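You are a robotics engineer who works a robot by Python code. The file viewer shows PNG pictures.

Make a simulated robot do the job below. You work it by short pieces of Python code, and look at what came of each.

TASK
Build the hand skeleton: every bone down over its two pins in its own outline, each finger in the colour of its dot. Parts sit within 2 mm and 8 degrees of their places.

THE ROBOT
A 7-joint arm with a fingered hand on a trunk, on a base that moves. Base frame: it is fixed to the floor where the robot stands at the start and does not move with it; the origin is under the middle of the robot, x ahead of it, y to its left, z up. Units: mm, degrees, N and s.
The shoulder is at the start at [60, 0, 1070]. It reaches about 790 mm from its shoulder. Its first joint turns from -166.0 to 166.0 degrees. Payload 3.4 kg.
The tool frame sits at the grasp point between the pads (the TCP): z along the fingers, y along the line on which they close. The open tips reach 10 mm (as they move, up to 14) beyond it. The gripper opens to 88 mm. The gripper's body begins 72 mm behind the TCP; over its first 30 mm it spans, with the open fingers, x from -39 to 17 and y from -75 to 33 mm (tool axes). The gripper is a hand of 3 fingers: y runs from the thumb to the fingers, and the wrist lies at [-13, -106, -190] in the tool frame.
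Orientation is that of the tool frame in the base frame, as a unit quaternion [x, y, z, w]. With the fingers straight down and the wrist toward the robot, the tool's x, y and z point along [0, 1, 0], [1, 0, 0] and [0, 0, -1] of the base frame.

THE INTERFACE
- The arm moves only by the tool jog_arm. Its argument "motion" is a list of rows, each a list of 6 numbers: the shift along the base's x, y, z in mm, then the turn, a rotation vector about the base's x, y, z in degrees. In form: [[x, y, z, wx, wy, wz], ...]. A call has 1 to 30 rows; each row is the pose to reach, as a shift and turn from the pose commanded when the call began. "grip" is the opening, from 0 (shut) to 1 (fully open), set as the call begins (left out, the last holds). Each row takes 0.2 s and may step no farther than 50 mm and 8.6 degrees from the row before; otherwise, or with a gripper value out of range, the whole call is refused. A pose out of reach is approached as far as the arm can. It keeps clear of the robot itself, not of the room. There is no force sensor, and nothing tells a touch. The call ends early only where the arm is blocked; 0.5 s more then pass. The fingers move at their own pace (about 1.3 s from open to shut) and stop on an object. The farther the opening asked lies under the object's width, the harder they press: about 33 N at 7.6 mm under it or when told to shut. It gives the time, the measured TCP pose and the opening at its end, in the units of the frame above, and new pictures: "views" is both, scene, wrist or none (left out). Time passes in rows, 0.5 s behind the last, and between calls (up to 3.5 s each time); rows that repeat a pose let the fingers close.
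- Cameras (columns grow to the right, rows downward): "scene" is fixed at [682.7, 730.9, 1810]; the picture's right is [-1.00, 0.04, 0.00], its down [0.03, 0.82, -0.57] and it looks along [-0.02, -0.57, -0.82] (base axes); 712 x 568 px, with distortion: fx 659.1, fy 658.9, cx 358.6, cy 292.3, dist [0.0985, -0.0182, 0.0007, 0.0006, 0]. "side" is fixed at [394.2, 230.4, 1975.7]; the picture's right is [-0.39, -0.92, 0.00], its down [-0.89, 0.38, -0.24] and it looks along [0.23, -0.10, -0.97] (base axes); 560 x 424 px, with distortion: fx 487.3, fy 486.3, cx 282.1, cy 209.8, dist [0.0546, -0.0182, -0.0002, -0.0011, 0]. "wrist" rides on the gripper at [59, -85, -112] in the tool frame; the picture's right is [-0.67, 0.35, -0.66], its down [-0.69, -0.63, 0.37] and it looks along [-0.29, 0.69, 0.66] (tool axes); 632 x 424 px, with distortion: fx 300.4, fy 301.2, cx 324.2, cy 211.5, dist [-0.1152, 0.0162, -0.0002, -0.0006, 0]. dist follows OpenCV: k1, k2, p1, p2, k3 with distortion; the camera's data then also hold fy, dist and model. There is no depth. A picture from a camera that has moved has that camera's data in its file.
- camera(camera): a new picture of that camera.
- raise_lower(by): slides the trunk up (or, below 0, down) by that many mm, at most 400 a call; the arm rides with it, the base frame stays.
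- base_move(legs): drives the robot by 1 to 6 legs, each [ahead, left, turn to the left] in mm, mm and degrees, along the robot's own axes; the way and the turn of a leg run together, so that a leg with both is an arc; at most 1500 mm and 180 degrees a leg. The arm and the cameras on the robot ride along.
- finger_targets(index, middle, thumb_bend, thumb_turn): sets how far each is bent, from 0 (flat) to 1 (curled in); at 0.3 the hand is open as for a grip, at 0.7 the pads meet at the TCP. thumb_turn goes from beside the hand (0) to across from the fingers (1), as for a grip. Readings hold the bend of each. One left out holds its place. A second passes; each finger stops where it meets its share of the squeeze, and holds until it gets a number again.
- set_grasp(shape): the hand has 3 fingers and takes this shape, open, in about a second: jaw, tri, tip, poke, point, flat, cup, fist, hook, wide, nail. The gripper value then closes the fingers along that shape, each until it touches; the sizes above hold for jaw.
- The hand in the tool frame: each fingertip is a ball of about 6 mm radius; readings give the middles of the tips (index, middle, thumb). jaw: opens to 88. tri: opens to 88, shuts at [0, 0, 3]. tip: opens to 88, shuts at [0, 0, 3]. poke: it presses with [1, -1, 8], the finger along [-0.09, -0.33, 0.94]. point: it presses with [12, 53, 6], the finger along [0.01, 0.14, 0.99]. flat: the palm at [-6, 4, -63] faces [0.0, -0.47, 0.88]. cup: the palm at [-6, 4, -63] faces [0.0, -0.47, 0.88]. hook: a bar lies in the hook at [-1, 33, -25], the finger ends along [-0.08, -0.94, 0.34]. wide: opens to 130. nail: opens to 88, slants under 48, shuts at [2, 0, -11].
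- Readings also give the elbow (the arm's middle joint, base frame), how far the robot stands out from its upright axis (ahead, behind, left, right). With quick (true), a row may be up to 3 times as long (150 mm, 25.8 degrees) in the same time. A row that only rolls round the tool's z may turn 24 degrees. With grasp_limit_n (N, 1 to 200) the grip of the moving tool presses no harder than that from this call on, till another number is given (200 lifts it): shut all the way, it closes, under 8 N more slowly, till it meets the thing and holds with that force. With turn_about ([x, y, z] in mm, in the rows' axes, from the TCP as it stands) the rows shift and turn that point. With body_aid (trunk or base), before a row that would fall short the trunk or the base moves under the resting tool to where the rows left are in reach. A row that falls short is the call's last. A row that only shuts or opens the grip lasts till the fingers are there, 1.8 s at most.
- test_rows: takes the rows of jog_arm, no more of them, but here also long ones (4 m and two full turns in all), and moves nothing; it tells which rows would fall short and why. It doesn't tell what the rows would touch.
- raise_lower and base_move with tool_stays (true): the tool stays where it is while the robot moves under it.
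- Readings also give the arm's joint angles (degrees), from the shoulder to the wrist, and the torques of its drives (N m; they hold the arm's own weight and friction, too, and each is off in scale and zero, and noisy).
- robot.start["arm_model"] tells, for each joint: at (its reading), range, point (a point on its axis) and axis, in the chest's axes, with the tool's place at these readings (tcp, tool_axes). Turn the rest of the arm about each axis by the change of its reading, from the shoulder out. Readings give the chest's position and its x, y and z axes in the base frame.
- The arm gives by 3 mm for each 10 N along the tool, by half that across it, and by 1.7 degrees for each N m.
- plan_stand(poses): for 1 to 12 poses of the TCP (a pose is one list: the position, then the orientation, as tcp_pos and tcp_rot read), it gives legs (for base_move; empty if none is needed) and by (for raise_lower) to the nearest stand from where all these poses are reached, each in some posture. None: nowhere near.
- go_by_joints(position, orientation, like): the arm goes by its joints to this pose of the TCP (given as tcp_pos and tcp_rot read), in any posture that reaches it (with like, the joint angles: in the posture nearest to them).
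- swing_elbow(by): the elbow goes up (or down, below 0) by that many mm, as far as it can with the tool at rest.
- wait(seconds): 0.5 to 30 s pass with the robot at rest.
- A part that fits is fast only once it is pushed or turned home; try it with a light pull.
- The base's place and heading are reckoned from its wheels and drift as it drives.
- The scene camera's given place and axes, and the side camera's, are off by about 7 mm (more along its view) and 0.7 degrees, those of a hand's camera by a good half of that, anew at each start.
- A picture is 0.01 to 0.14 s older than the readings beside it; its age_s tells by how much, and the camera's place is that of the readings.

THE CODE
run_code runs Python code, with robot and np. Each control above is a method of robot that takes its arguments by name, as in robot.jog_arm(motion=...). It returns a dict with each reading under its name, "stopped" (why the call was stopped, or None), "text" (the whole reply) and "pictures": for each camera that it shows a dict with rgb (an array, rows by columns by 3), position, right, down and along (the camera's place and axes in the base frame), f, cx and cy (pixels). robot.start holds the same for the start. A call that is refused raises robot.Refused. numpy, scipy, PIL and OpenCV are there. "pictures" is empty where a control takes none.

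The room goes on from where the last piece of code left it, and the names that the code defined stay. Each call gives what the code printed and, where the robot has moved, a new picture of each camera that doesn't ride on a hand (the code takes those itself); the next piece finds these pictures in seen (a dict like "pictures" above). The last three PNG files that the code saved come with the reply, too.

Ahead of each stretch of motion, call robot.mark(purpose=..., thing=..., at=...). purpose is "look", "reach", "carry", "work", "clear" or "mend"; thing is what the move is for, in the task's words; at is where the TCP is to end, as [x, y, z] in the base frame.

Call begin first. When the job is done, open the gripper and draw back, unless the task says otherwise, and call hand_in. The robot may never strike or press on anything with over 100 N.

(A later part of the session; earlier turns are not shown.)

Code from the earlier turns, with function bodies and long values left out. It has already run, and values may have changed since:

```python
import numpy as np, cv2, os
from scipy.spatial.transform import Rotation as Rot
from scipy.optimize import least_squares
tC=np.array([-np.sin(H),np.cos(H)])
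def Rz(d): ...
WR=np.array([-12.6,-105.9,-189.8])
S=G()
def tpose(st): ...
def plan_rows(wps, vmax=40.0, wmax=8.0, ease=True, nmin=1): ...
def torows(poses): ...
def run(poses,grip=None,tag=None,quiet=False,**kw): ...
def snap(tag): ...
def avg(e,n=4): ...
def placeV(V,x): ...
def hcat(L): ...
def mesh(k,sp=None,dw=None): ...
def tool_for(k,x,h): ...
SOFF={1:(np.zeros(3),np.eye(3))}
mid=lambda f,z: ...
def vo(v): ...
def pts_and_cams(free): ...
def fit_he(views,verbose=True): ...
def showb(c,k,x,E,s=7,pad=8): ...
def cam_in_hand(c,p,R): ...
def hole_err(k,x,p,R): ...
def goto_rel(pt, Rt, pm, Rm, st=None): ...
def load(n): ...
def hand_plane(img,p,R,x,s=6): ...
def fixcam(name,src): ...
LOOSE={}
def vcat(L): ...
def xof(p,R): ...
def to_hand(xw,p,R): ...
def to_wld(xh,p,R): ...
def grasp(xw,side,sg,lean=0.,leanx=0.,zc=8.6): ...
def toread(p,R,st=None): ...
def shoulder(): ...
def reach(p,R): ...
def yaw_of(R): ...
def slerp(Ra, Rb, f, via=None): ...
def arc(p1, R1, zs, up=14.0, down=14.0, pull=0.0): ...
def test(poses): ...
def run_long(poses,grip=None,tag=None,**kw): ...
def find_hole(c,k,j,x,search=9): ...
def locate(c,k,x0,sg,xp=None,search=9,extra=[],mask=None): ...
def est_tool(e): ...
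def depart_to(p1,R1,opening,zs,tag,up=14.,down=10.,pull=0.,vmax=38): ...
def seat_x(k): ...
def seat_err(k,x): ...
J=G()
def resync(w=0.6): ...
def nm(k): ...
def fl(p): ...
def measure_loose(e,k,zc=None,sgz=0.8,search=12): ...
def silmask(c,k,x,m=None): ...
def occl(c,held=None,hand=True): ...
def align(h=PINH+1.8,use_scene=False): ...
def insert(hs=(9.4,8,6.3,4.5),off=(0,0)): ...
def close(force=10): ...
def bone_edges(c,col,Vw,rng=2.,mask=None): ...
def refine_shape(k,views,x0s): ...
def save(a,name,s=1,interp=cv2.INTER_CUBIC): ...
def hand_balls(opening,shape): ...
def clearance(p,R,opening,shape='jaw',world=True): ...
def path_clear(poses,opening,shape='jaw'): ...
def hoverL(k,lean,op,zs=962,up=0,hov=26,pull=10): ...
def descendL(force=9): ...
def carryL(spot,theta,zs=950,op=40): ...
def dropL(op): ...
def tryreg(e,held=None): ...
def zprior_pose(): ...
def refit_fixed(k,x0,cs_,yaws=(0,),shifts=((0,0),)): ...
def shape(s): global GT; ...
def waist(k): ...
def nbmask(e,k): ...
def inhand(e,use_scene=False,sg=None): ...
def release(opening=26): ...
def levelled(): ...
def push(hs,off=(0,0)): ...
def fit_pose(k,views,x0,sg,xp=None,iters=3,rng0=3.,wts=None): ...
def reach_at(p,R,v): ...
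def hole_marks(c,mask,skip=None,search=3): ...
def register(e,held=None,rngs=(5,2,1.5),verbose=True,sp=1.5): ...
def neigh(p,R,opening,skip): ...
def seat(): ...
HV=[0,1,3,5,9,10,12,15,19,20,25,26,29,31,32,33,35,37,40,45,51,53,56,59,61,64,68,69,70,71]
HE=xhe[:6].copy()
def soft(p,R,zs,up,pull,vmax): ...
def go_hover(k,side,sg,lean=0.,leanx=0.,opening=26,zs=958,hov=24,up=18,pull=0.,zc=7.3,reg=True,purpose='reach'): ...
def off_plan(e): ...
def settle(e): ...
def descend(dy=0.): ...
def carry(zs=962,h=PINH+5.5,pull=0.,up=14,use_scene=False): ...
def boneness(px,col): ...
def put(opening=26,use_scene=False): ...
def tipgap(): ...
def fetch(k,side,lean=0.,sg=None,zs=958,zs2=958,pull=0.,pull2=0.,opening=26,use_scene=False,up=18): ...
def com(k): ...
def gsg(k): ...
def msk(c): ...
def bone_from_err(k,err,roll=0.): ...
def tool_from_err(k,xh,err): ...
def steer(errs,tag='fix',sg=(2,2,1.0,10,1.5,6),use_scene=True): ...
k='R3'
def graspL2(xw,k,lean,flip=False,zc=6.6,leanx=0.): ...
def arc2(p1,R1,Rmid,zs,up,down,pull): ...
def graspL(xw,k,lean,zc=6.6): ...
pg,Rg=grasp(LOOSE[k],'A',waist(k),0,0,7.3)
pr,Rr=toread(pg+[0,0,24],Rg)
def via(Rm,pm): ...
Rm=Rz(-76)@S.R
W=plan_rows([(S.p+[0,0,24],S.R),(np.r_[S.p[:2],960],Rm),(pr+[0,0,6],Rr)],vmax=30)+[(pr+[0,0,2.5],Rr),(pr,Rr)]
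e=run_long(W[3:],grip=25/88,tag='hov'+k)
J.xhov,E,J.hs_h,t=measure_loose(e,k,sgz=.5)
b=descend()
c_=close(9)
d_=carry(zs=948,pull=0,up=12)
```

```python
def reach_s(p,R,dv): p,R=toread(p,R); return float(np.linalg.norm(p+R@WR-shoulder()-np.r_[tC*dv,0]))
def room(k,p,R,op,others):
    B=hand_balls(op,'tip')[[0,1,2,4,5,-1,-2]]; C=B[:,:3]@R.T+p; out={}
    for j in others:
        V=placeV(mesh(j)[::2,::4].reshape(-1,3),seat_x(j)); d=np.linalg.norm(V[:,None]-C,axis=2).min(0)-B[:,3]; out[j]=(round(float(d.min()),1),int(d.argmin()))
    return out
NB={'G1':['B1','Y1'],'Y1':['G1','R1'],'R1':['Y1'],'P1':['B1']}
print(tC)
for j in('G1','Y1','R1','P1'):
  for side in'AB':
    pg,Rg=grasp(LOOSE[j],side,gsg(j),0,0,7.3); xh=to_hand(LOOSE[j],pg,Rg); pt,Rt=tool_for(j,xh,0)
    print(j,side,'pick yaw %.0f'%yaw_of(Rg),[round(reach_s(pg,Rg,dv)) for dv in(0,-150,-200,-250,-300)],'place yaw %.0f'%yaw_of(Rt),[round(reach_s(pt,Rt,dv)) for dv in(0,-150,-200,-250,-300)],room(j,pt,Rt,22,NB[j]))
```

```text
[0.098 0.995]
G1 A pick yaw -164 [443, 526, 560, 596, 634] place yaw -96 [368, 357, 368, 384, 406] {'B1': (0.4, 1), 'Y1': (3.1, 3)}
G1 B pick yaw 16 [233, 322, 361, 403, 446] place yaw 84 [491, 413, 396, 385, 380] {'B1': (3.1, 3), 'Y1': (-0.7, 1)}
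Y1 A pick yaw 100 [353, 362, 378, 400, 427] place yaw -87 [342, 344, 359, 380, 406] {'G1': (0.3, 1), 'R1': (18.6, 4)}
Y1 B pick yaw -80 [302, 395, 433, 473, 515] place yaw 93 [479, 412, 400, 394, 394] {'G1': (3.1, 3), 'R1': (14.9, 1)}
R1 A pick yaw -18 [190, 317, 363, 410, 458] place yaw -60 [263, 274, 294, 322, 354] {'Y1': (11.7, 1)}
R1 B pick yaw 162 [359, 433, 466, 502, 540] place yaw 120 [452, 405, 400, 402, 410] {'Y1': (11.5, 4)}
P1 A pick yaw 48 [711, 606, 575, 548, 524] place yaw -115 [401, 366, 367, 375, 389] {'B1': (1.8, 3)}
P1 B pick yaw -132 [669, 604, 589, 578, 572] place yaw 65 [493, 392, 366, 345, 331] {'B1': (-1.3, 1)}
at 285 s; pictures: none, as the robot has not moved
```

```python
robot.mark(purpose='clear',thing=nm('R3'),at=fl(S.p+[0,0,38]))
run([(S.p+[0,0,14],S.R),(S.p+[0,0,38],S.R)],quiet=True)
pg,Rg=grasp(LOOSE['R1'],'A',gsg('R1'),0,0,7.3)
robot.mark(purpose='reach',thing=nm('R1'),at=fl(pg))
r=robot.base_move(legs=[[0,-260,0]],tool_stays=True); S.r=r; print(r['text'][:900])
S.p,S.R=tpose(r); stand=3; SOFF[3]=SOFF[2]
e=snap('stand3'); avg(e,4); register(e,rngs=(6,3,1.5),sp=4); save(e['cam']['rgb'],'a.png')
```

```text
clock: 292.0
tcp_pos: [758.0, 194.6, 965.7]
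tcp_rot: [0.959, 0.285, -0.004, 0.007]
opening: 24.5
shape: tip
bend: [0.58, 0.93, 0.6, 1.0]
fingertips: [[0.5, 17.9, 3.2], [-6.9, -3.5, -39.9], [0.2, -19.1, 2.9]]
joint angles: [-87.5, 46.8, -67.9, 96.0, 6.2, 56.8, 78.9]
joint torques: [0.52, -8.8, -4.64, -3.99, -0.37, -0.16, 0.02]
elbow: [389.7, 235.1, 1238.5]
trunk travel left (down, up): [-544.0, 46.0]
robot x, y, heading: [274.3, 47.1, -5.0]
stands out: [502.0, 266.0, 328.0, 262.0]
chest position: [276.8, 46.2, 1069.8]
chest axes: [[0.9963, -0.0856, 0.0004], [0.0856, 0.9963, -0.0013], [-0.0003, 0.0013, 1.0]]
 reg 156 stand3 n 331 holes 11 rms 0.14 -read [-1.71 -4.96 -0.5 ] [-0.08 -0.1  -0.06] sg [0.07 0.06 0.12]
at 292 s; pictures: scene, side, a.png
```

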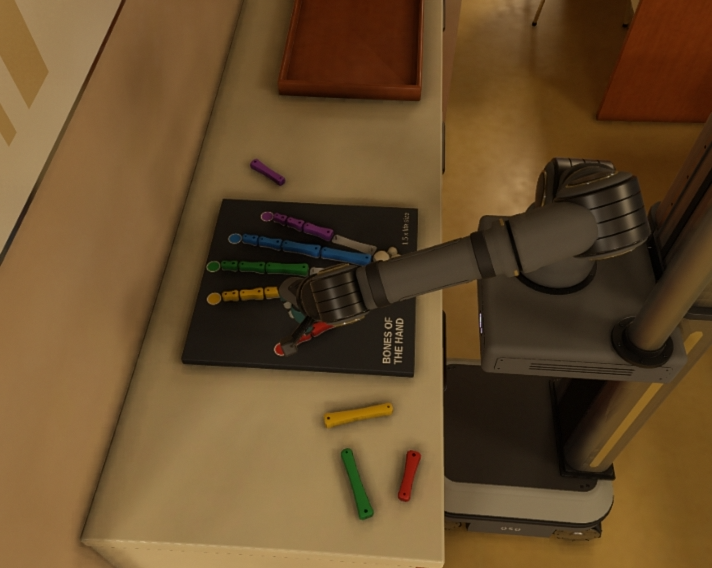

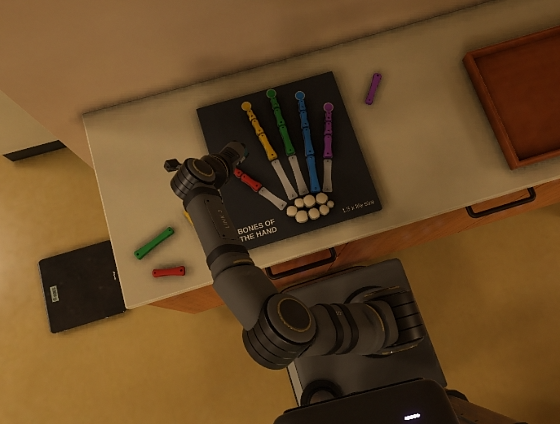

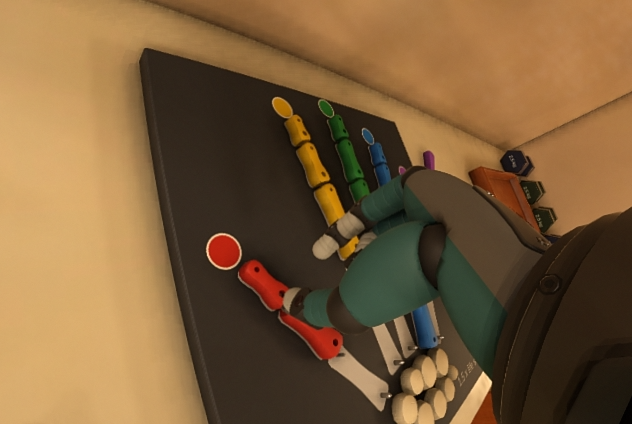

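```python
HV=list(HV)+[e['i']]; xhe,so_=fit_he(HV,verbose=False); SOFF[3]=so_[3]; print((xhe[:6]-HE).round(3)); register(e)
fetch('R1','A',0,sg=gsg('R1'),use_scene=True,opening=28,up=0,zs=960)
```

```text
he [ 3.962 -3.654 -9.562 -0.135  0.384  0.64 ] [0.156 0.168 0.391 0.045 0.026 0.043] 
z,scale [-0.345 -0.002] [0.43  0.001] stands [-3.228 -0.455 -0.301  2.046 -2.222 -0.458  2.63  -0.828 -0.619  0.522 -5.252 -0.679]
[-0.001 -0.002  0.016 -0.004 -0.003 -0.002]
 reg 156 stand3 n 331 holes 11 rms 0.14 -read [ 0.25 -0.58 -0.5 ] [-0.08 -0.1  -0.01] sg [0.07 0.06 0.12]
R1 yaw -18 reach 426 place reach 331 (380.3, 2, 990.0) (34.0, 'G1', 1)
t 295.5 tcp [603.2 413.8 933.6] err [-1.368 -0.275 -0.745] rot [-0.   -0.    0.07] open 27.9 q [-107.5, 36.7, -45.0, 98.3, -15.4, 49.3, 91.7] trunk [-544.0, 46.0]
 reg 157 hovR1 n 0 holes 2 rms 0.00 -read [ 1.12 -0.25  0.19] [ 0. -0.  0.] sg [0.59 0.42 0.7 ]
 no reg AssertionError()
 loose R1 in hand [-28.01   2.07 -33.61  -0.16   0.12  -0.16] d [ 0.24  1.85 -0.   -0.04  0.08 -0.16] holes [1] n 172 cost 14.7
 reg 158 downR1 n 0 holes 2 rms 0.00 -read [ 0.53 -0.48  0.13] [0. 0. 0.] sg [0.64 0.44 0.67]
 no reg AssertionError()
 loose R1 in hand [-26.57   3.    -9.31   0.04   0.1   -0.19] d [ 0.74  1.37  0.31  0.14  0.09 -0.16] holes [1] n 177 cost 19.8
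  bone off plan (world) [-1.25  2.67  0.68]
 grip 10.1 [0.64, 0.95, 0.67, 1.0] [[-0.1, 13.1, 2.6], [-6.0, -3.1, -42.0], [-0.2, -10.6, 3.1]] 
  x [-27.16  -1.76  -9.32   1.14   0.46   0.03] d [-0.4  -4.44  0.09  1.11  0.43  0.06] [1] 171 cost 12.3
R1 place yaw -61 reach 334 (29.1, 'R2', 0)
t 301.8 tcp [669.6 140.4 938.4] err [-0.148 -2.854 -1.07 ] rot [0.19 0.1  0.24] open 8.9 q [-99.7, 22.9, -65.8, 123.6, -21.9, 49.3, 105.7] trunk [-544.0, 46.0]
 reg 160 overR1 n 282 holes 16 rms 0.15 -read [0.52 0.89 0.17] [ 0.03 -0.04 -0.12] sg [0.07 0.07 0.1 ]
  wrist only [-26.82  -1.34  -9.23   0.05   0.57  -0.06] [0.16 0.21 0.32 0.24 0.64 0.34]
  held [-26.83  -1.36  -9.24   0.02   0.55  -0.02] [0.16 0.2  0.32 0.23 0.64 0.34] [171, 46] cost 16.4 open 8.9 hole moved {1: [0.29, -1.38]}
  err [[-0.01, -0.41, 13.3], [-0.02, -1.4, 13.37]]
at 302 s; pictures: scene, side, a.png
```

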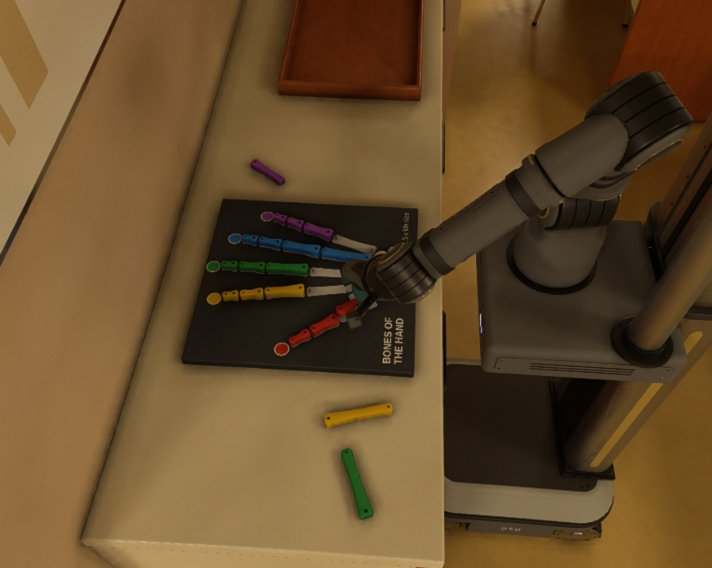

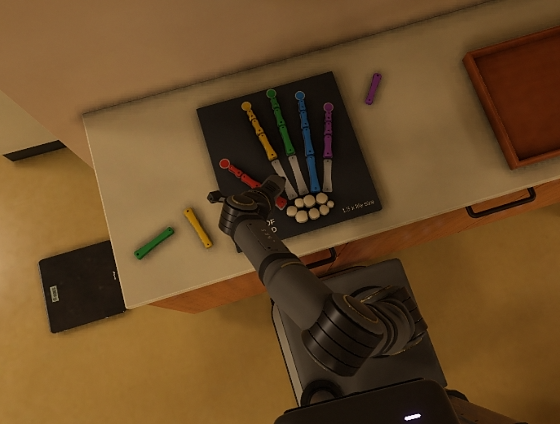

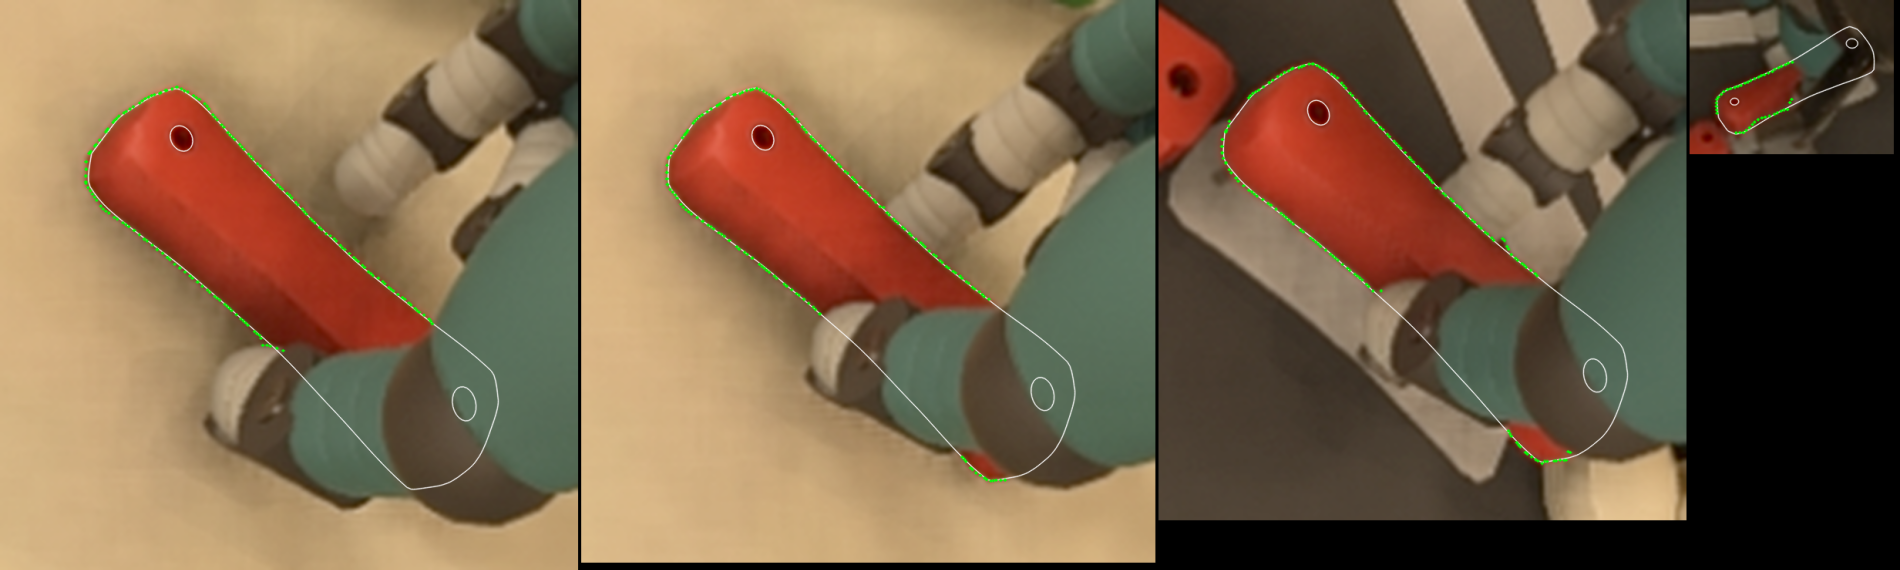

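```python
save(put(opening=26),'b.png')
```

```text
reg 161 alignR1 n 280 holes 14 rms 0.16 -read [1.39 0.62 0.29] [ 0.03 -0.01 -0.11] sg [0.07 0.08 0.1 ]
  held [-26.86  -1.26  -9.07  -0.05   0.63   0.15] [0.17 0.21 0.32 0.25 0.65 0.37] [163] cost 13.7 open 8.9 hole moved {1: [-0.01, -0.02]}
  err [[0.23, 0.2, 11.2], [0.23, 0.17, 10.79]]
 reg 162 insR1 n 257 holes 12 rms 0.17 -read [0.92 0.71 0.06] [ 0.02  0.04 -0.14] sg [0.07 0.08 0.1 ]
  tool would give [[0.42, -0.3, 4.3], [0.42, -0.3, 4.56]] torq [1.12, -4.77, -2.15, -4.67, -0.3, -0.33, -0.01]
  held [-27.29  -1.43  -8.79   0.26   0.57   0.62] [0.19 0.2  0.31 0.26 0.65 0.38] [154] cost 10.6 open 8.9 hole moved {1: [0.11, 0.77]}
  err [[-0.01, -0.46, 4.57], [-0.01, -0.17, 4.36]]
 reg 163 seatR1 n 236 holes 13 rms 0.15 -read [ 0.4   1.25 -0.15] [ 0.06 -0.01 -0.09] sg [0.08 0.08 0.1 ]
  held [-27.31  -1.47  -9.25   0.25   0.72  -0.13] [0.21 0.21 0.31 0.26 0.65 0.39] [148] cost 10.5 open 8.9 hole moved {1: [0.63, -0.06]}
  err [[-0.08, 0.09, 0.57], [-0.09, 0.34, 1.13]]
 reg 164 relR1 n 245 holes 12 rms 0.16 -read [0.9  0.22 0.34] [-0.01 -0.02 -0.15] sg [0.07 0.08 0.1 ]
  free fit [[-0.02, -0.2, 0.21], [-0.02, 0.32, 0.66]] [ 0.1 -0.5] cost 13.7 135
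  seated fit [[-0.29, -0.32, -0.0], [-0.3, -0.19, 0.0]] cost 14.9 135 [1]
at 306 s; pictures: scene, side, b.png
```

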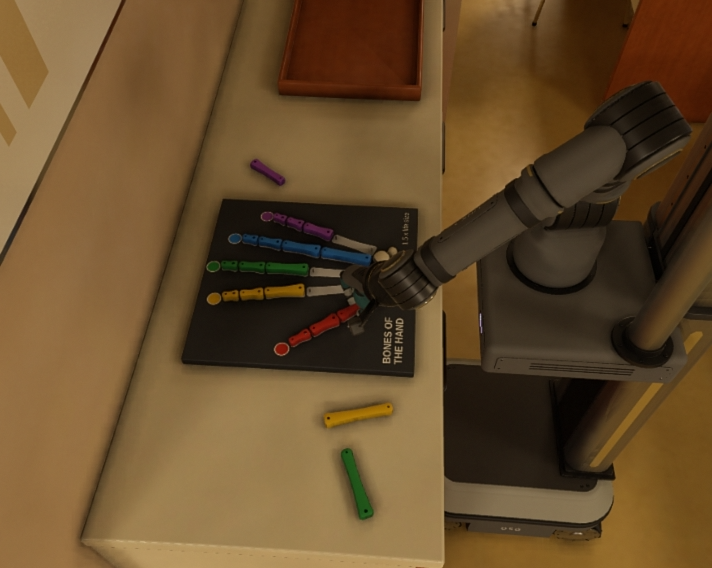

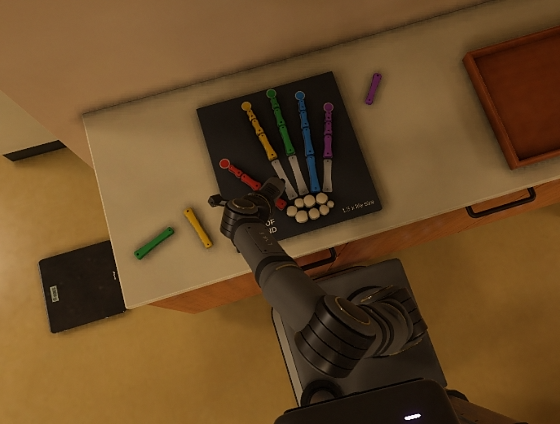

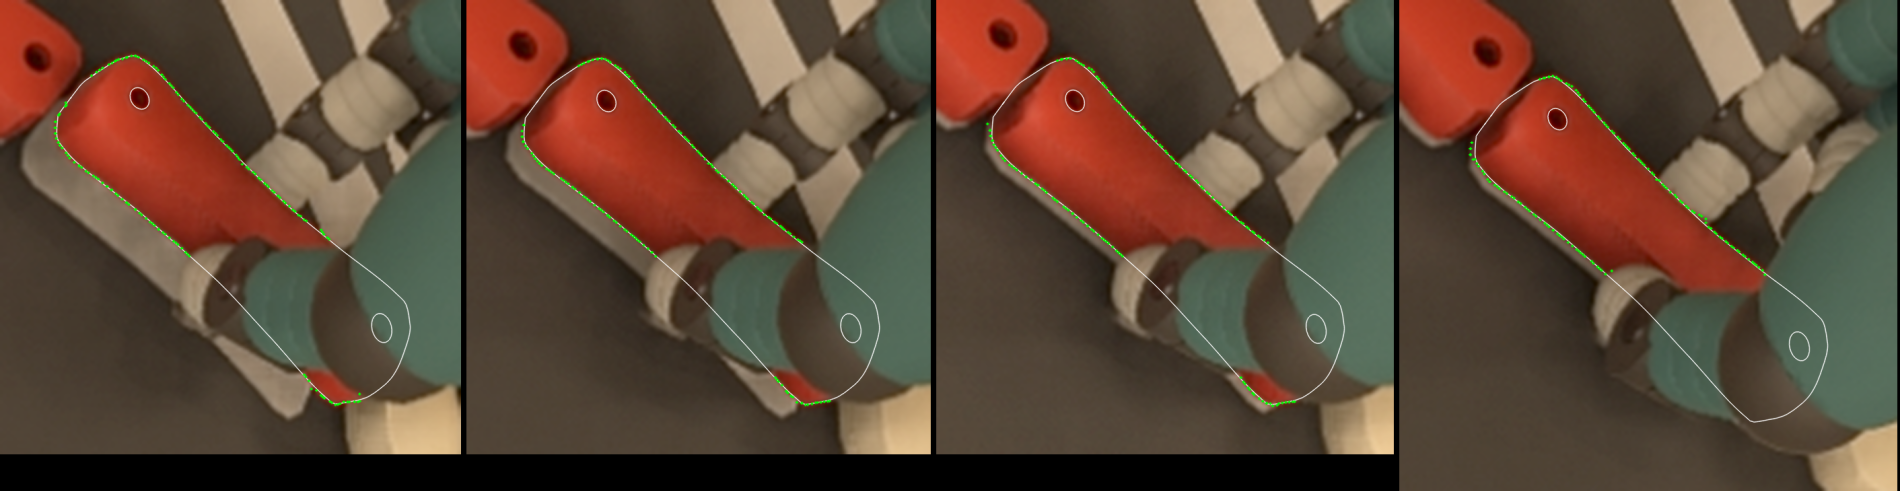

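```python
print(S.r['opening'],S.r['fingertips'],S.r['bend']); e2=snap('chk'); print(e2['st'] if not isinstance(e2['st'],dict) else {a:e2['st'][a] for a in('opening','fingertips','bend') if a in e2['st']})
save(cv2.resize(e2['rgb'][170:370,220:420],None,fx=4,fy=4,interpolation=cv2.INTER_CUBIC),'a.png')
def dry(j,side,lean=0,mids=1):
    pg,Rg=grasp(LOOSE[j],side,gsg(j),lean,0,7.3); xh=to_hand(LOOSE[j],pg,Rg); pt,Rt=tool_for(j,xh,0)
    a=toread(pg,Rg); b=toread(pt,Rt); W=[(S.p+[0,0,20],S.R)]
    for f in(.25,.5,.75,1): W.append((np.r_[(S.p+(a[0]-S.p)*f)[:2],958],slerp(S.R,a[1],f)))
    W.append(a)
    for f in(0,.25,.5,.75,1): W.append((np.r_[(a[0]+(b[0]-a[0])*f)[:2],958],slerp(a[1],b[1],f)))
    W.append(b); print(j,side,lean,robot.test_rows(motion=torows(W))['text'].split('\n')[0][:260])
dry('G1','B')
```

```text
24.3 [[1.1, 14.1, 1.6], [-8.3, -4.1, -41.6], [-0.6, -15.1, 0.8]] [0.63, 0.95, 0.61, 1.0]
{'opening': 24.3, 'fingertips': [[1.1, 14.1, 1.6], [-8.3, -4.1, -41.6], [-0.6, -15.1, 0.8]], 'bend': [0.63, 0.95, 0.61, 1.0]}
G1 B 0 every row is in reach
at 306 s; pictures: scene, side, a.png
```

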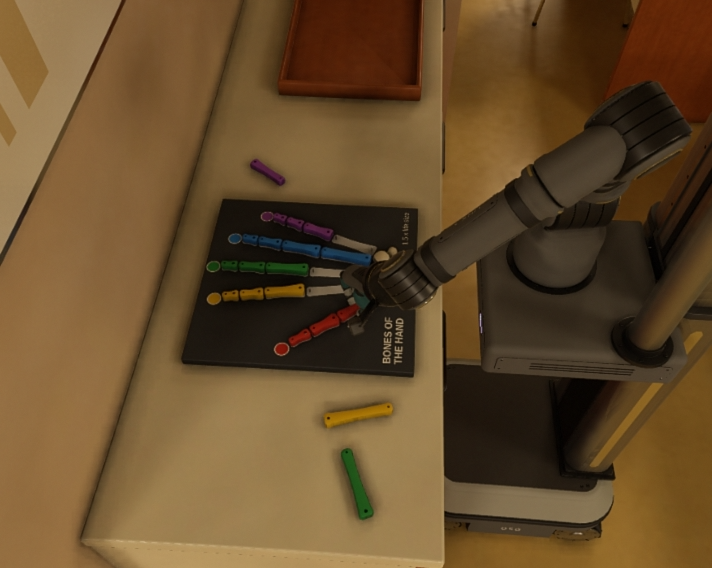

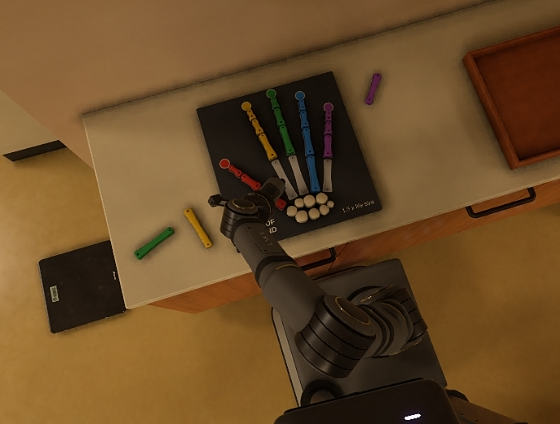

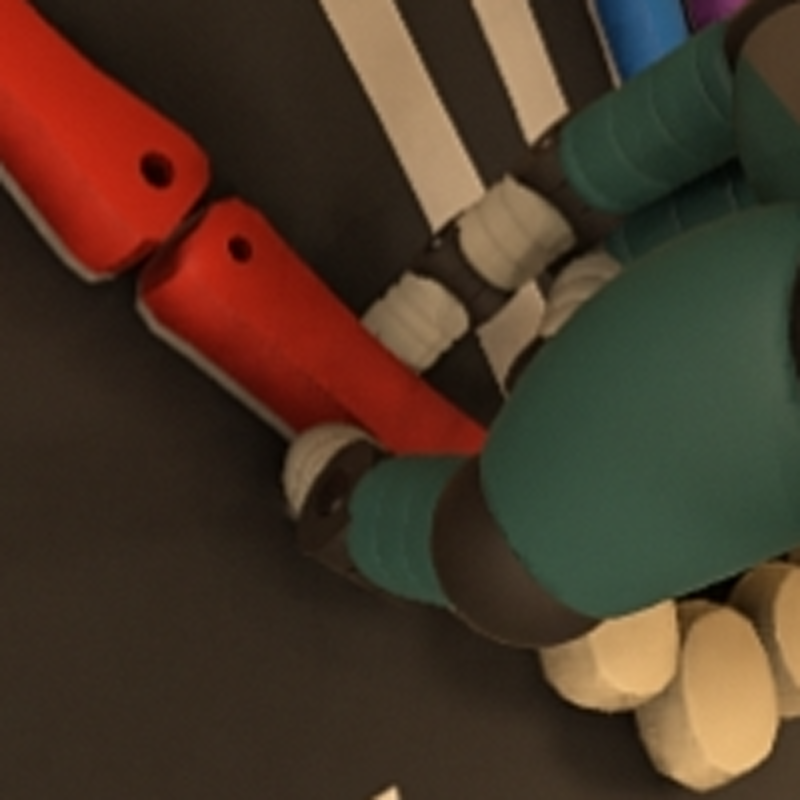

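```python
fetch('G1','B',0,sg=gsg('G1'),use_scene=True,opening=28,zs=960,zs2=962)
```

```text
G1 yaw 16 reach 417 place reach 380 (308.8, 8, 990.0) (73.3, 'Y1', 5)
t 310.0 tcp [679.3 418.1 933.5] err [ 0.05  -1.065 -0.845] rot [ 0.18 -0.14 -0.09] open 28.4 q [-84.1, 30.2, -31.3, 101.2, -18.1, 23.3, 53.8] trunk [-544.0, 46.0]
 reg 166 hovG1 n 0 holes 2 rms 0.00 -read [ 0.81 -1.   -0.32] [ 0.04  0.01 -0.04] sg [0.55 0.41 0.58]
 no reg AssertionError()
 loose G1 in hand [  48.18    2.6   -32.8  -179.85   -0.34   -0.  ] d [ 1.63  1.6   0.66  0.04 -0.18  0.1 ] holes [0] n 246 cost 26.0
 reg 167 downG1 n 0 holes 2 rms 0.00 -read [ 0.13 -0.82 -0.11] [ 0.04  0.02 -0.05] sg [0.57 0.41 0.53]
 no reg AssertionError()
 loose G1 in hand [  44.94    1.04   -9.55 -179.92   -0.32   -0.07] d [ 1.06  1.12  0.59 -0.06 -0.16  0.05] holes [0] n 237 cost 30.5
  bone off plan (world) [ 0.31 -0.89  0.41]
 grip 10.9 [0.65, 0.97, 0.65, 1.0] [[1.2, 9.9, 3.2], [-7.1, -3.0, -45.1], [0.0, -12.3, 1.4]] 
  x [ 44.71   1.41 -10.07 181.52  -0.58  -0.22] d [-0.17  0.93 -0.14  1.18 -0.59 -0.26] [0] 243 cost 20.1
G1 place yaw 83 reach 380 (2.0, 'B1', 3)
t 317.3 tcp [700.6  67.1 940.7] err [-1.869 -0.277  0.659] rot [ 0.1  -0.09 -0.24] open 10.9 q [5.3, 18.9, -3.0, 111.7, 44.2, 62.7, -121.9] trunk [-544.0, 46.0]
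 reg 169 overG1 n 305 holes 8 rms 0.20 -read [ 1.17  0.82 -0.5 ] [ 0.   -0.13 -0.08] sg [0.03 0.03 0.09]
  wrist only [ 44.77   0.33 -10.25 180.09  -1.16  -0.63] [0.12 0.39 0.55 0.33 0.58 0.41]
  held [ 44.86   0.74  -9.67 180.17  -1.09  -0.52] [0.05 0.11 0.13 0.12 0.57 0.15] [215, 114] cost 24.0 open 10.9 hole moved {0: [0.79, -1.54]}
  err [[-0.79, 0.83, 14.05], [-0.82, -1.53, 14.89]]
at 317 s; pictures: scene, side, a.png
```

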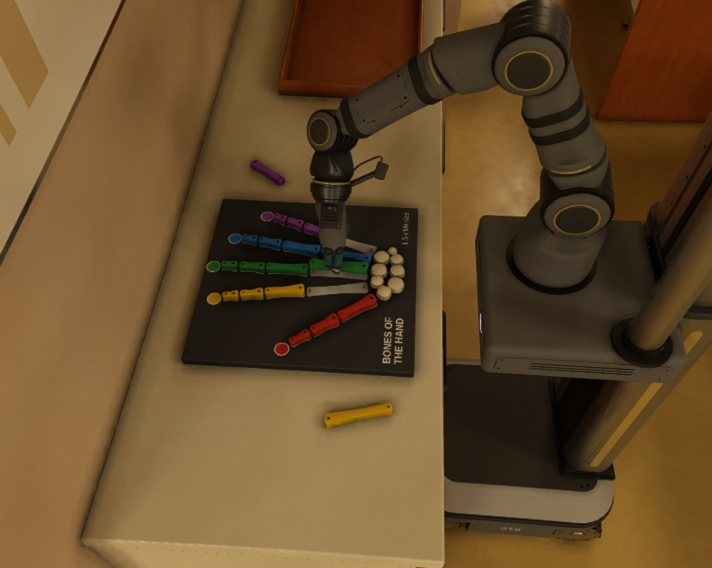

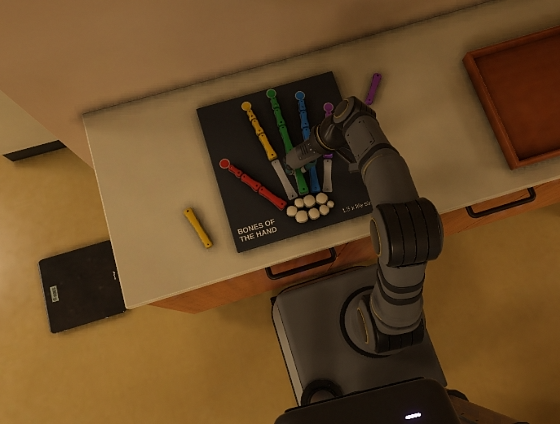

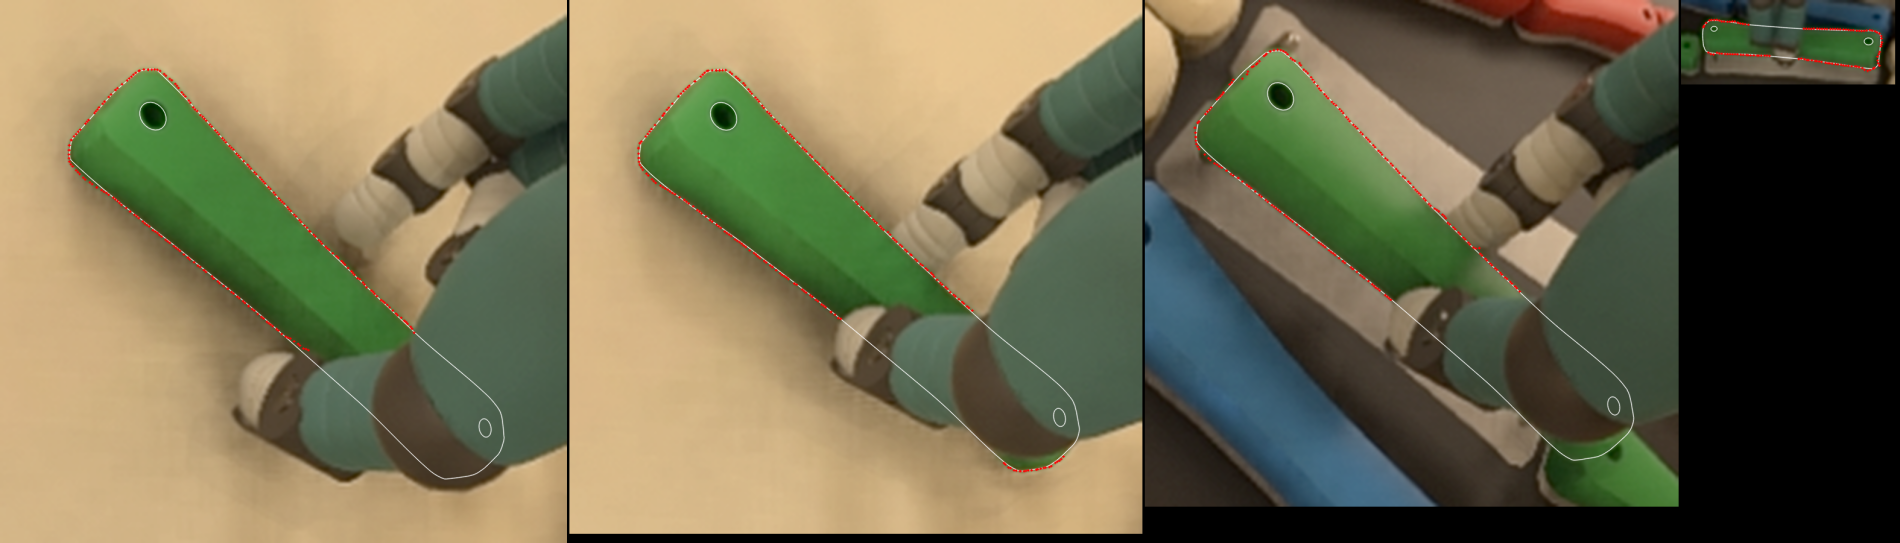

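```python
J.xp=J.xh.copy(); _inh=inhand; J.us=True
def inhand(e,use_scene=False,sg=None): return _inh(e,use_scene or J.us,sg)
save(put(opening=21,use_scene=True),'b.png'); print(S.r['fingertips'])
```

```text
reg 170 alignG1 n 286 holes 8 rms 0.18 -read [ 0.43  1.22 -0.69] [-0.03 -0.08 -0.14] sg [0.03 0.03 0.09]
  wrist only [ 44.79   0.62  -9.94 179.87  -1.38  -0.96] [0.11 0.38 0.53 0.3  0.58 0.38]
  held [ 44.86   0.82  -9.66 180.18  -1.4   -0.58] [0.05 0.11 0.13 0.12 0.58 0.16] [216, 104] cost 21.1 open 10.9 hole moved {0: [-0.06, -0.0]}
  err [[-0.08, -0.87, 9.93], [-0.08, -0.96, 10.08]]
 reg 171 insG1 n 236 holes 7 rms 0.20 -read [ 0.53  0.47 -0.48] [ 0.08  0.01 -0.13] sg [0.04 0.04 0.12]
  tool would give [[0.64, 0.05, 4.52], [0.64, -0.08, 4.57]] torq [0.37, -8.95, 0.11, -4.97, 0.61, -0.32, -0.09]
  wrist only [ 45.13   0.18 -10.31 178.99  -0.93  -1.66] [0.11 0.37 0.52 0.27 0.6  0.37]
  held [ 45.33   0.54  -9.81 179.74  -0.92  -0.66] [0.06 0.11 0.13 0.11 0.59 0.15] [172, 100] cost 19.2 open 10.2 hole moved {0: [-0.78, -0.93]}
  err [[0.18, 0.33, 4.37], [0.17, -0.47, 4.55]]
 reg 172 seatG1 n 228 holes 7 rms 0.21 -read [ 0.65  0.91 -0.54] [ 0.04 -0.04 -0.19] sg [0.04 0.04 0.12]
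  wrist only [ 44.98   0.61  -9.9  179.75  -0.5   -0.88] [0.13 0.43 0.57 0.28 0.62 0.39]
  held [ 44.81   0.05 -10.67 179.64  -0.57  -1.01] [0.07 0.14 0.16 0.13 0.61 0.17] [156, 79] cost 27.9 open 10.2 hole moved {0: [0.3, 0.94]}
  err [[0.24, 1.1, 0.28], [0.24, 0.8, 0.36]]
 reg 173 relG1 n 229 holes 7 rms 0.21 -read [ 0.92  1.99 -0.45] [ 0.05 -0.01 -0.12] sg [0.04 0.04 0.11]
  free fit [[0.4, 1.34, 0.02], [0.37, -0.3, 1.75]] [ 0.7 -1.2] cost 29.3 148
  seated fit [[0.21, 1.27, -0.0], [0.21, 1.09, 0.0]] cost 30.0 149 [0]
[[0.0, 15.8, 2.6], [-7.1, -1.1, -48.3], [0.9, -18.7, 2.1]]
at 322 s; pictures: scene, side, b.png
```

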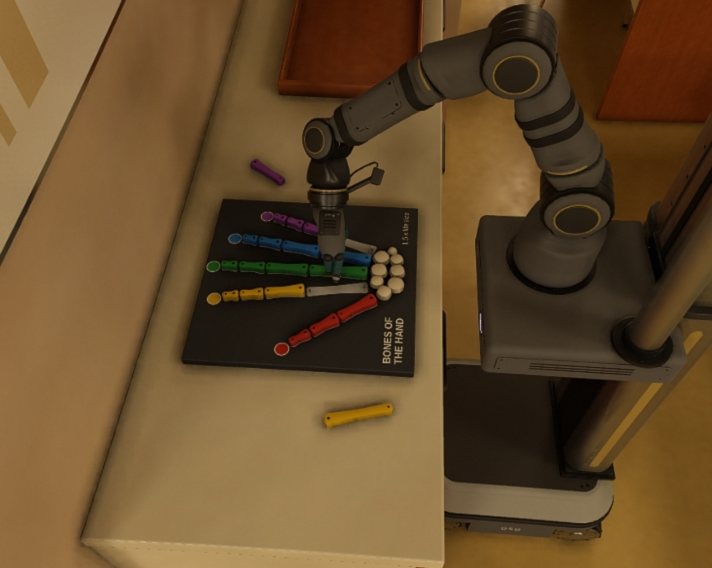

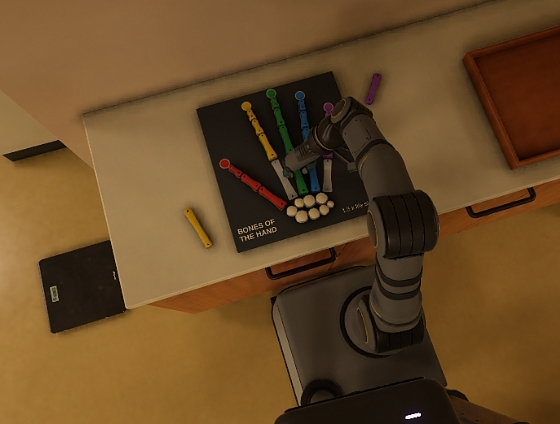

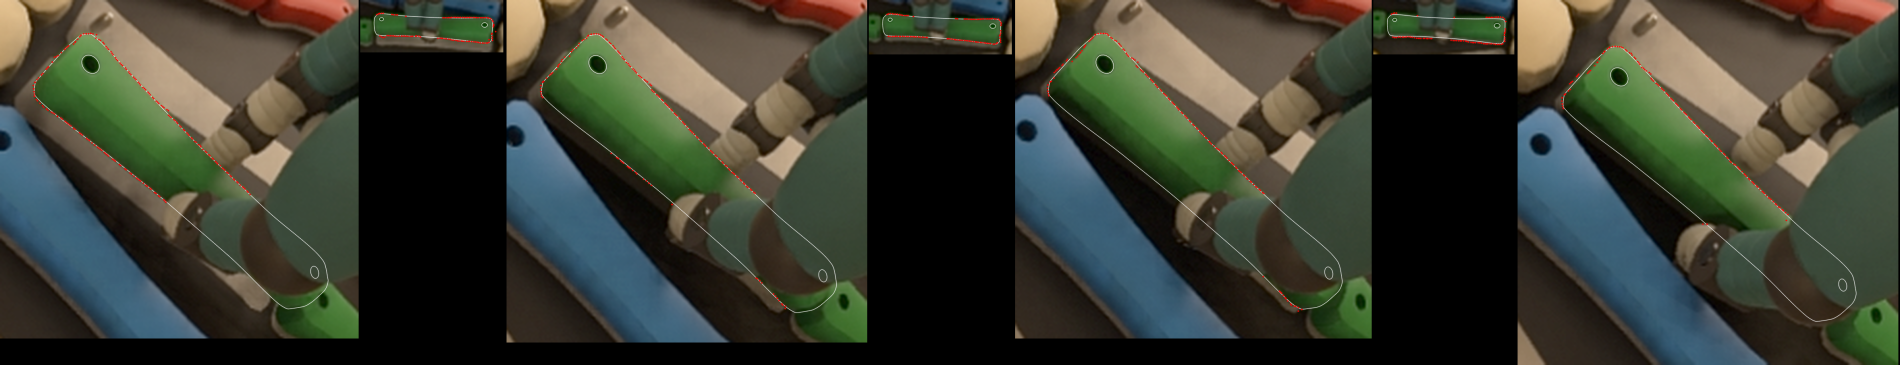

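```python
def go_hover(k,side,sg,lean=0.,leanx=0.,opening=26,zs=958,hov=24,up=18,pull=0.,zc=7.3,reg=True,purpose='reach'):
    J.k,J.side,J.sg,J.lean,J.leanx,J.zc=k,side,sg,lean,leanx,zc
    pg,Rg=grasp(LOOSE[k],side,sg,lean,leanx,zc); J.xh0=to_hand(LOOSE[k],pg,Rg)
    print(k,'yaw %.0f reach %.0f place reach %.0f'%(yaw_of(Rg),reach(pg,Rg),reach(*tool_for(k,J.xh0,0))),clearance(pg,Rg,opening,J.shape),neigh(pg,Rg,opening,k))
    resync(0.3); poses=soft(*toread(pg+[0,0,hov],Rg),zs,up,pull,38); assert test(poses); assert path_clear(poses,opening,J.shape)[0]>4,path_clear(poses,opening,J.shape)
    robot.mark(purpose=purpose,thing=nm(k),at=fl(pg))
    run([(S.p+[0,0,6],S.R),(S.p+[0,0,16],S.R)]+[q for q in poses[:2] if q[0][2]>S.p[2]+16],quiet=True)
    e=run_long(poses[2:],grip=opening/88 if abs(opening-S.r['opening'])>3.2 else None,tag='hov'+k); avg(e,3); J.eh=e; J.reg=reg
    if reg: tryreg(e)
    J.xhov,E,J.hs_h,t=measure_loose(e,k,sgz=.5); return showb(t,k,J.xhov,E,5,30)
for lean in(0,-5,5):
    pg,Rg=grasp(LOOSE['P1'],'A',gsg('P1'),lean,0,7.3); print(lean,reach(pg,Rg),clearance(pg,Rg,28,'tip')); dry('P1','A',lean)
```

```text
0 537.6579689278979 (98.6, 9, 990.0)
P1 A 0 would fall short: row 11, 12 (row 11: joint 6, 7 at its end (1 is at the shoulder); short by 5.0 mm and 30.0 degrees; another posture of the arm reaches the last pose; with body_aid the robot looks for a place from which the rows are in reach)
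-5 520.9789163050594 (104.5, 9, 990.0)
P1 A -5 would fall short: row 11, 12 (row 11: joint 6, 7 at its end (1 is at the shoulder); short by 6.0 mm and 37.0 degrees; another posture of the arm reaches the last pose; with body_aid the robot looks for a place from which the rows are in reach)
5 554.1749202874857 (92.9, 9, 989.0)
P1 A 5 would fall short: row 11, 12 (row 11: joint 6, 7 at its end (1 is at the shoulder); short by 3.0 mm and 23.0 degrees; another posture of the arm reaches the last pose; with body_aid the robot looks for a place from which the rows are in reach)
at 322 s; pictures: scene, side
```

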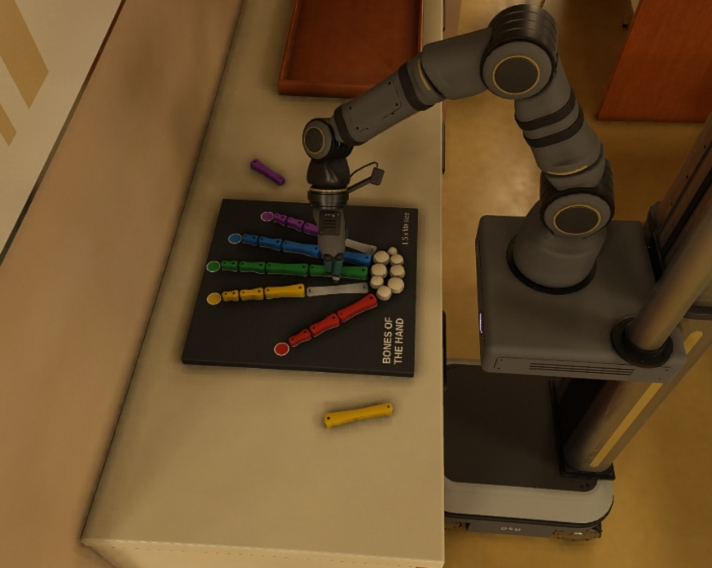

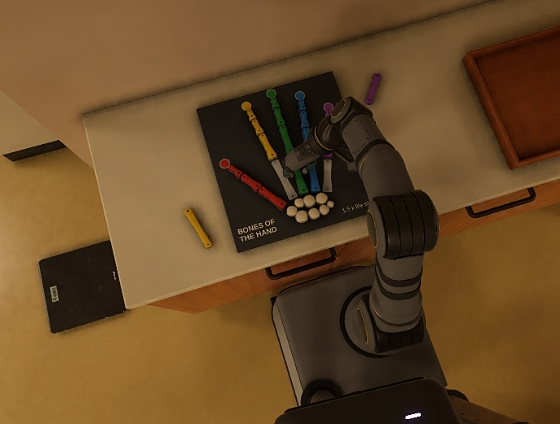

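```python
def dry2(j,side,lean,prof,n=12,z=958,dl=0):
    pg,Rg=grasp(LOOSE[j],side,gsg(j),lean,0,7.3); xh=to_hand(LOOSE[j],pg,Rg); pt,Rt=tool_for(j,xh,0)
    a=toread(pg,Rg); b=toread(pt,Rt); W=[(S.p+[0,0,20],S.R)]
    for f in np.linspace(0,1,9)[1:]: W.append((np.r_[(S.p+(a[0]-S.p)*f)[:2],958],slerp(S.R,a[1],f)))
    W.append(a)
    for f in np.linspace(0,1,n+5): W.append((np.r_[(a[0]+(b[0]-a[0])*prof(f))[:2],z],slerp(a[1],b[1],f)))
    W.append(b); return robot.test_rows(motion=torows(W))['text'].split('\n')[0][:130]
for lean in(0,-8,5):
  for nmv,pf in(('lin',lambda f:f),('late',lambda f:f**2),('later',lambda f:f**4),('early',lambda f:f**.5)):
    print(lean,nmv,dry2('P1','A',lean,pf))
print(S.r['joint angles'],S.r['elbow'])
```

```text
0 lin would fall short: row 26, 27, 28 (row 26: joint 6, 7 at its end (1 is at the shoulder); short by 1.0 mm and 43.0 degrees; another 
0 late would fall short: row 26, 27, 28 (row 26: joint 6, 7 at its end (1 is at the shoulder); short by 2.0 mm and 49.0 degrees; another 
0 later would fall short: row 26, 27, 28 (row 26: joint 6, 7 at its end (1 is at the shoulder); short by 7.0 mm and 59.0 degrees; another 
0 early would fall short: row 26, 27, 28 (row 26: joint 6, 7 at its end (1 is at the shoulder); short by 1.0 mm and 41.0 degrees; another 
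-8 lin would fall short: row 26, 27, 28 (row 26: joint 6, 7 at its end (1 is at the shoulder); short by 1.0 mm and 54.0 degrees; another 
-8 late would fall short: row 26, 27, 28 (row 26: joint 6, 7 at its end (1 is at the shoulder); short by 4.0 mm and 60.0 degrees; another 
-8 later would fall short: row 26, 27, 28 (row 26: joint 6, 7 at its end (1 is at the shoulder); short by 8.0 mm and 71.0 degrees; another 
-8 early would fall short: row 26, 27, 28 (row 26: joint 6, 7 at its end (1 is at the shoulder); short by 1.0 mm and 52.0 degrees; another 
5 lin would fall short: row 26, 27, 28 (row 26: joint 6, 7 at its end (1 is at the shoulder); short by 1.0 mm and 37.0 degrees; another 
5 late would fall short: row 26, 27, 28 (row 26: joint 6, 7 at its end (1 is at the shoulder); short by 3.0 mm and 42.0 degrees; another 
5 later would fall short: row 26, 27, 28 (row 26: joint 6, 7 at its end (1 is at the shoulder); short by 5.0 mm and 51.0 degrees; another 
5 early would fall short: row 26, 27, 28 (row 26: joint 6, 7 at its end (1 is at the shoulder); short by 1.0 mm and 35.0 degrees; another 
[5.5, 22.2, -2.5, 110.3, 44.1, 63.1, -123.7] [461.8, 16.3, 1297.0]
at 322 s; pictures: scene, side
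```

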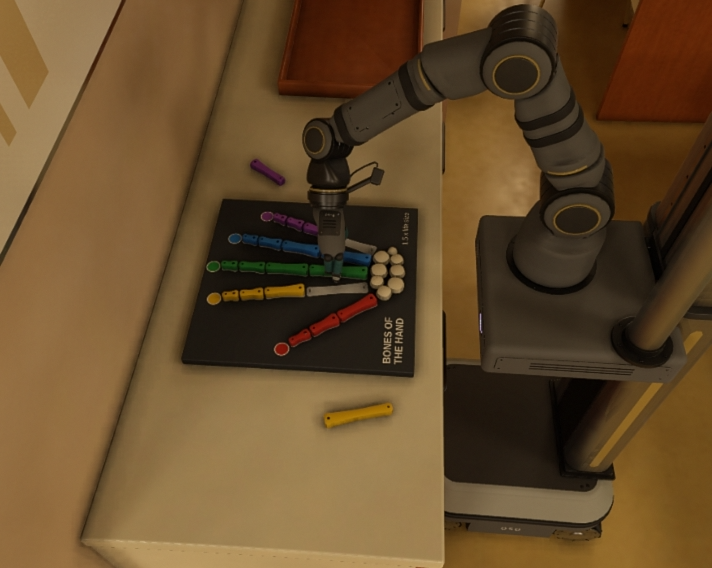

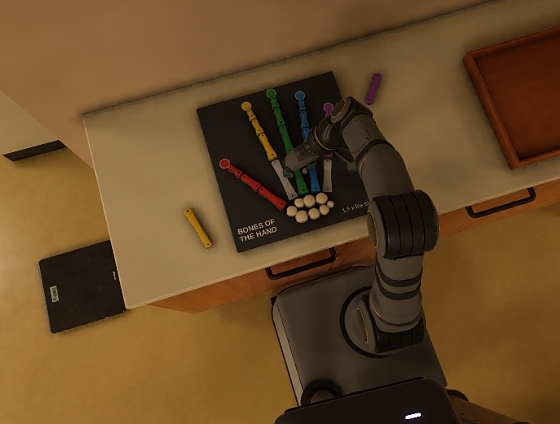

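```python
AM=robot.start['arm_model']
def fkq(q):
    p=np.array(AM['tcp'],float); R=np.array(AM['tool_axes']).T
    for i in range(6,-1,-1):
        Q=Rot.from_rotvec(np.radians(q[i]-AM['at'][i])*np.array(AM['axis'][i])).as_matrix(); c=np.array(AM['point'][i]); p=c+Q@(p-c); R=Q@R
    return p,R
C=np.array(S.r['chest axes']).T; c0=np.array(S.r['chest position'])
p,R=fkq(S.r['joint angles']); print(c0+C@p,S.r['tcp_pos'],np.degrees(Rot.from_matrix(C@R@S.R.T).magnitude()))
def ikq(p,R,q3,q0,dv=0):
    pl=C.T@(p-c0-np.r_[tC*dv,0]); Rl=C.T@R
    def rs(x):
        q=np.r_[x[:2],q3,x[2:]]; a,B=fkq(q); return np.r_[(a-pl)/5,Rot.from_matrix(B@Rl.T).as_rotvec(degrees=True)]
    f=least_squares(rs,np.r_[q0[:2],q0[3:]]); return np.r_[f.x[:2],q3,f.x[2:]].round(0),round(f.cost,2)
for lean in(0,8):
  pg,Rg=grasp(LOOSE['P1'],'A',gsg('P1'),lean,0,7.3); xh=to_hand(LOOSE['P1'],pg,Rg); pt,Rt=tool_for('P1',xh,0)
  for q3 in(-40,-20,0,20,40): print(lean,'place',ikq(*toread(pt,Rt),q3,[0,20,0,110,-55,70,120]),'pick',ikq(*toread(pg,Rg),q3,[20,60,0,60,0,60,-60]))
```

```text
[702.582  67.387 926.453] [702.8, 66.9, 925.8] 0.37964236520751427
0 place (array([-50.,  26., -40., 112., -17.,  68., 129.]), np.float64(0.0)) pick (array([  12.,   63.,  -40.,   56.,   74.,   81., -108.]), np.float64(0.0))
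0 place (array([-33.,  22., -20., 112., -25.,  70., 135.]), np.float64(0.0)) pick (array([  21.,   58.,  -20.,   56.,   57.,   74., -104.]), np.float64(0.0))
0 place (array([-15.,  21.,   0., 112., -31.,  73., 141.]), np.float64(0.0)) pick (array([ 31.,  57.,   0.,  56.,  40.,  69., -99.]), np.float64(0.0))
0 place (array([  3.,  22.,  20., 112., -37.,  76., 145.]), np.float64(0.0)) pick (array([ 40.,  58.,  20.,  56.,  22.,  65., -93.]), np.float64(0.0))
0 place (array([ 20.,  26.,  40., 112., -44.,  81., 151.]), np.float64(0.0)) pick (array([ 49.,  63.,  40.,  56.,   2.,  64., -84.]), np.float64(0.0))
8 place (array([-54.,  22., -40., 118., -23.,  63., 140.]), np.float64(0.0)) pick (array([ 18.,  72., -40.,  36.,  75.,  91., -95.]), np.float64(0.0))
8 place (array([-36.,  18., -20., 118., -31.,  65., 146.]), np.float64(0.0)) pick (array([ 24.,  69., -20.,  36.,  56.,  86., -93.]), np.float64(0.0))
8 place (array([-17.,  17.,   0., 118., -36.,  68., 150.]), np.float64(0.0)) pick (array([ 31.,  68.,   0.,  36.,  38.,  82., -89.]), np.float64(0.0))
8 place (array([  1.,  18.,  20., 118., -41.,  71., 154.]), np.float64(0.0)) pick (array([ 38.,  69.,  20.,  36.,  19.,  79., -85.]), np.float64(0.0))
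8 place (array([ 19.,  22.,  40., 118., -48.,  76., 159.]), np.float64(0.0)) pick (array([ 43.,  72.,  40.,  36.,   0.,  78., -79.]), np.float64(0.0))
at 322 s; pictures: none, as the robot has not moved
```

```python
def unwrap_rows(W):
    M=np.array(torows(W),float)
    for i in range(1,len(M)):
        v=M[i,3:]; a=np.linalg.norm(v)
        if a>90:
            w=v-360*v/a
            if np.linalg.norm(w-M[i-1,3:])<np.linalg.norm(v-M[i-1,3:]): M[i,3:]=w
    return M.tolist()
def dry(j,side,lean=0):
    pg,Rg=grasp(LOOSE[j],side,gsg(j),lean,0,7.3); xh=to_hand(LOOSE[j],pg,Rg); pt,Rt=tool_for(j,xh,0)
    a=toread(pg,Rg); b=toread(pt,Rt); W=[(S.p+[0,0,20],S.R)]
    for f in np.linspace(0,1,9)[1:]: W.append((np.r_[(S.p+(a[0]-S.p)*f)[:2],958],slerp(S.R,a[1],f)))
    W.append(a)
    for f in np.linspace(0,1,13): W.append((np.r_[(a[0]+(b[0]-a[0])*f)[:2],958],slerp(a[1],b[1],f)))
    W.append(b); print(j,side,lean,robot.test_rows(motion=unwrap_rows(W))['text'].split('\n')[0][:260])
dry('P1','A',0); dry('P1','A',-3)
```

```text
P1 A 0 every row is in reach
P1 A -3 every row is in reach
at 322 s; pictures: scene, side
```

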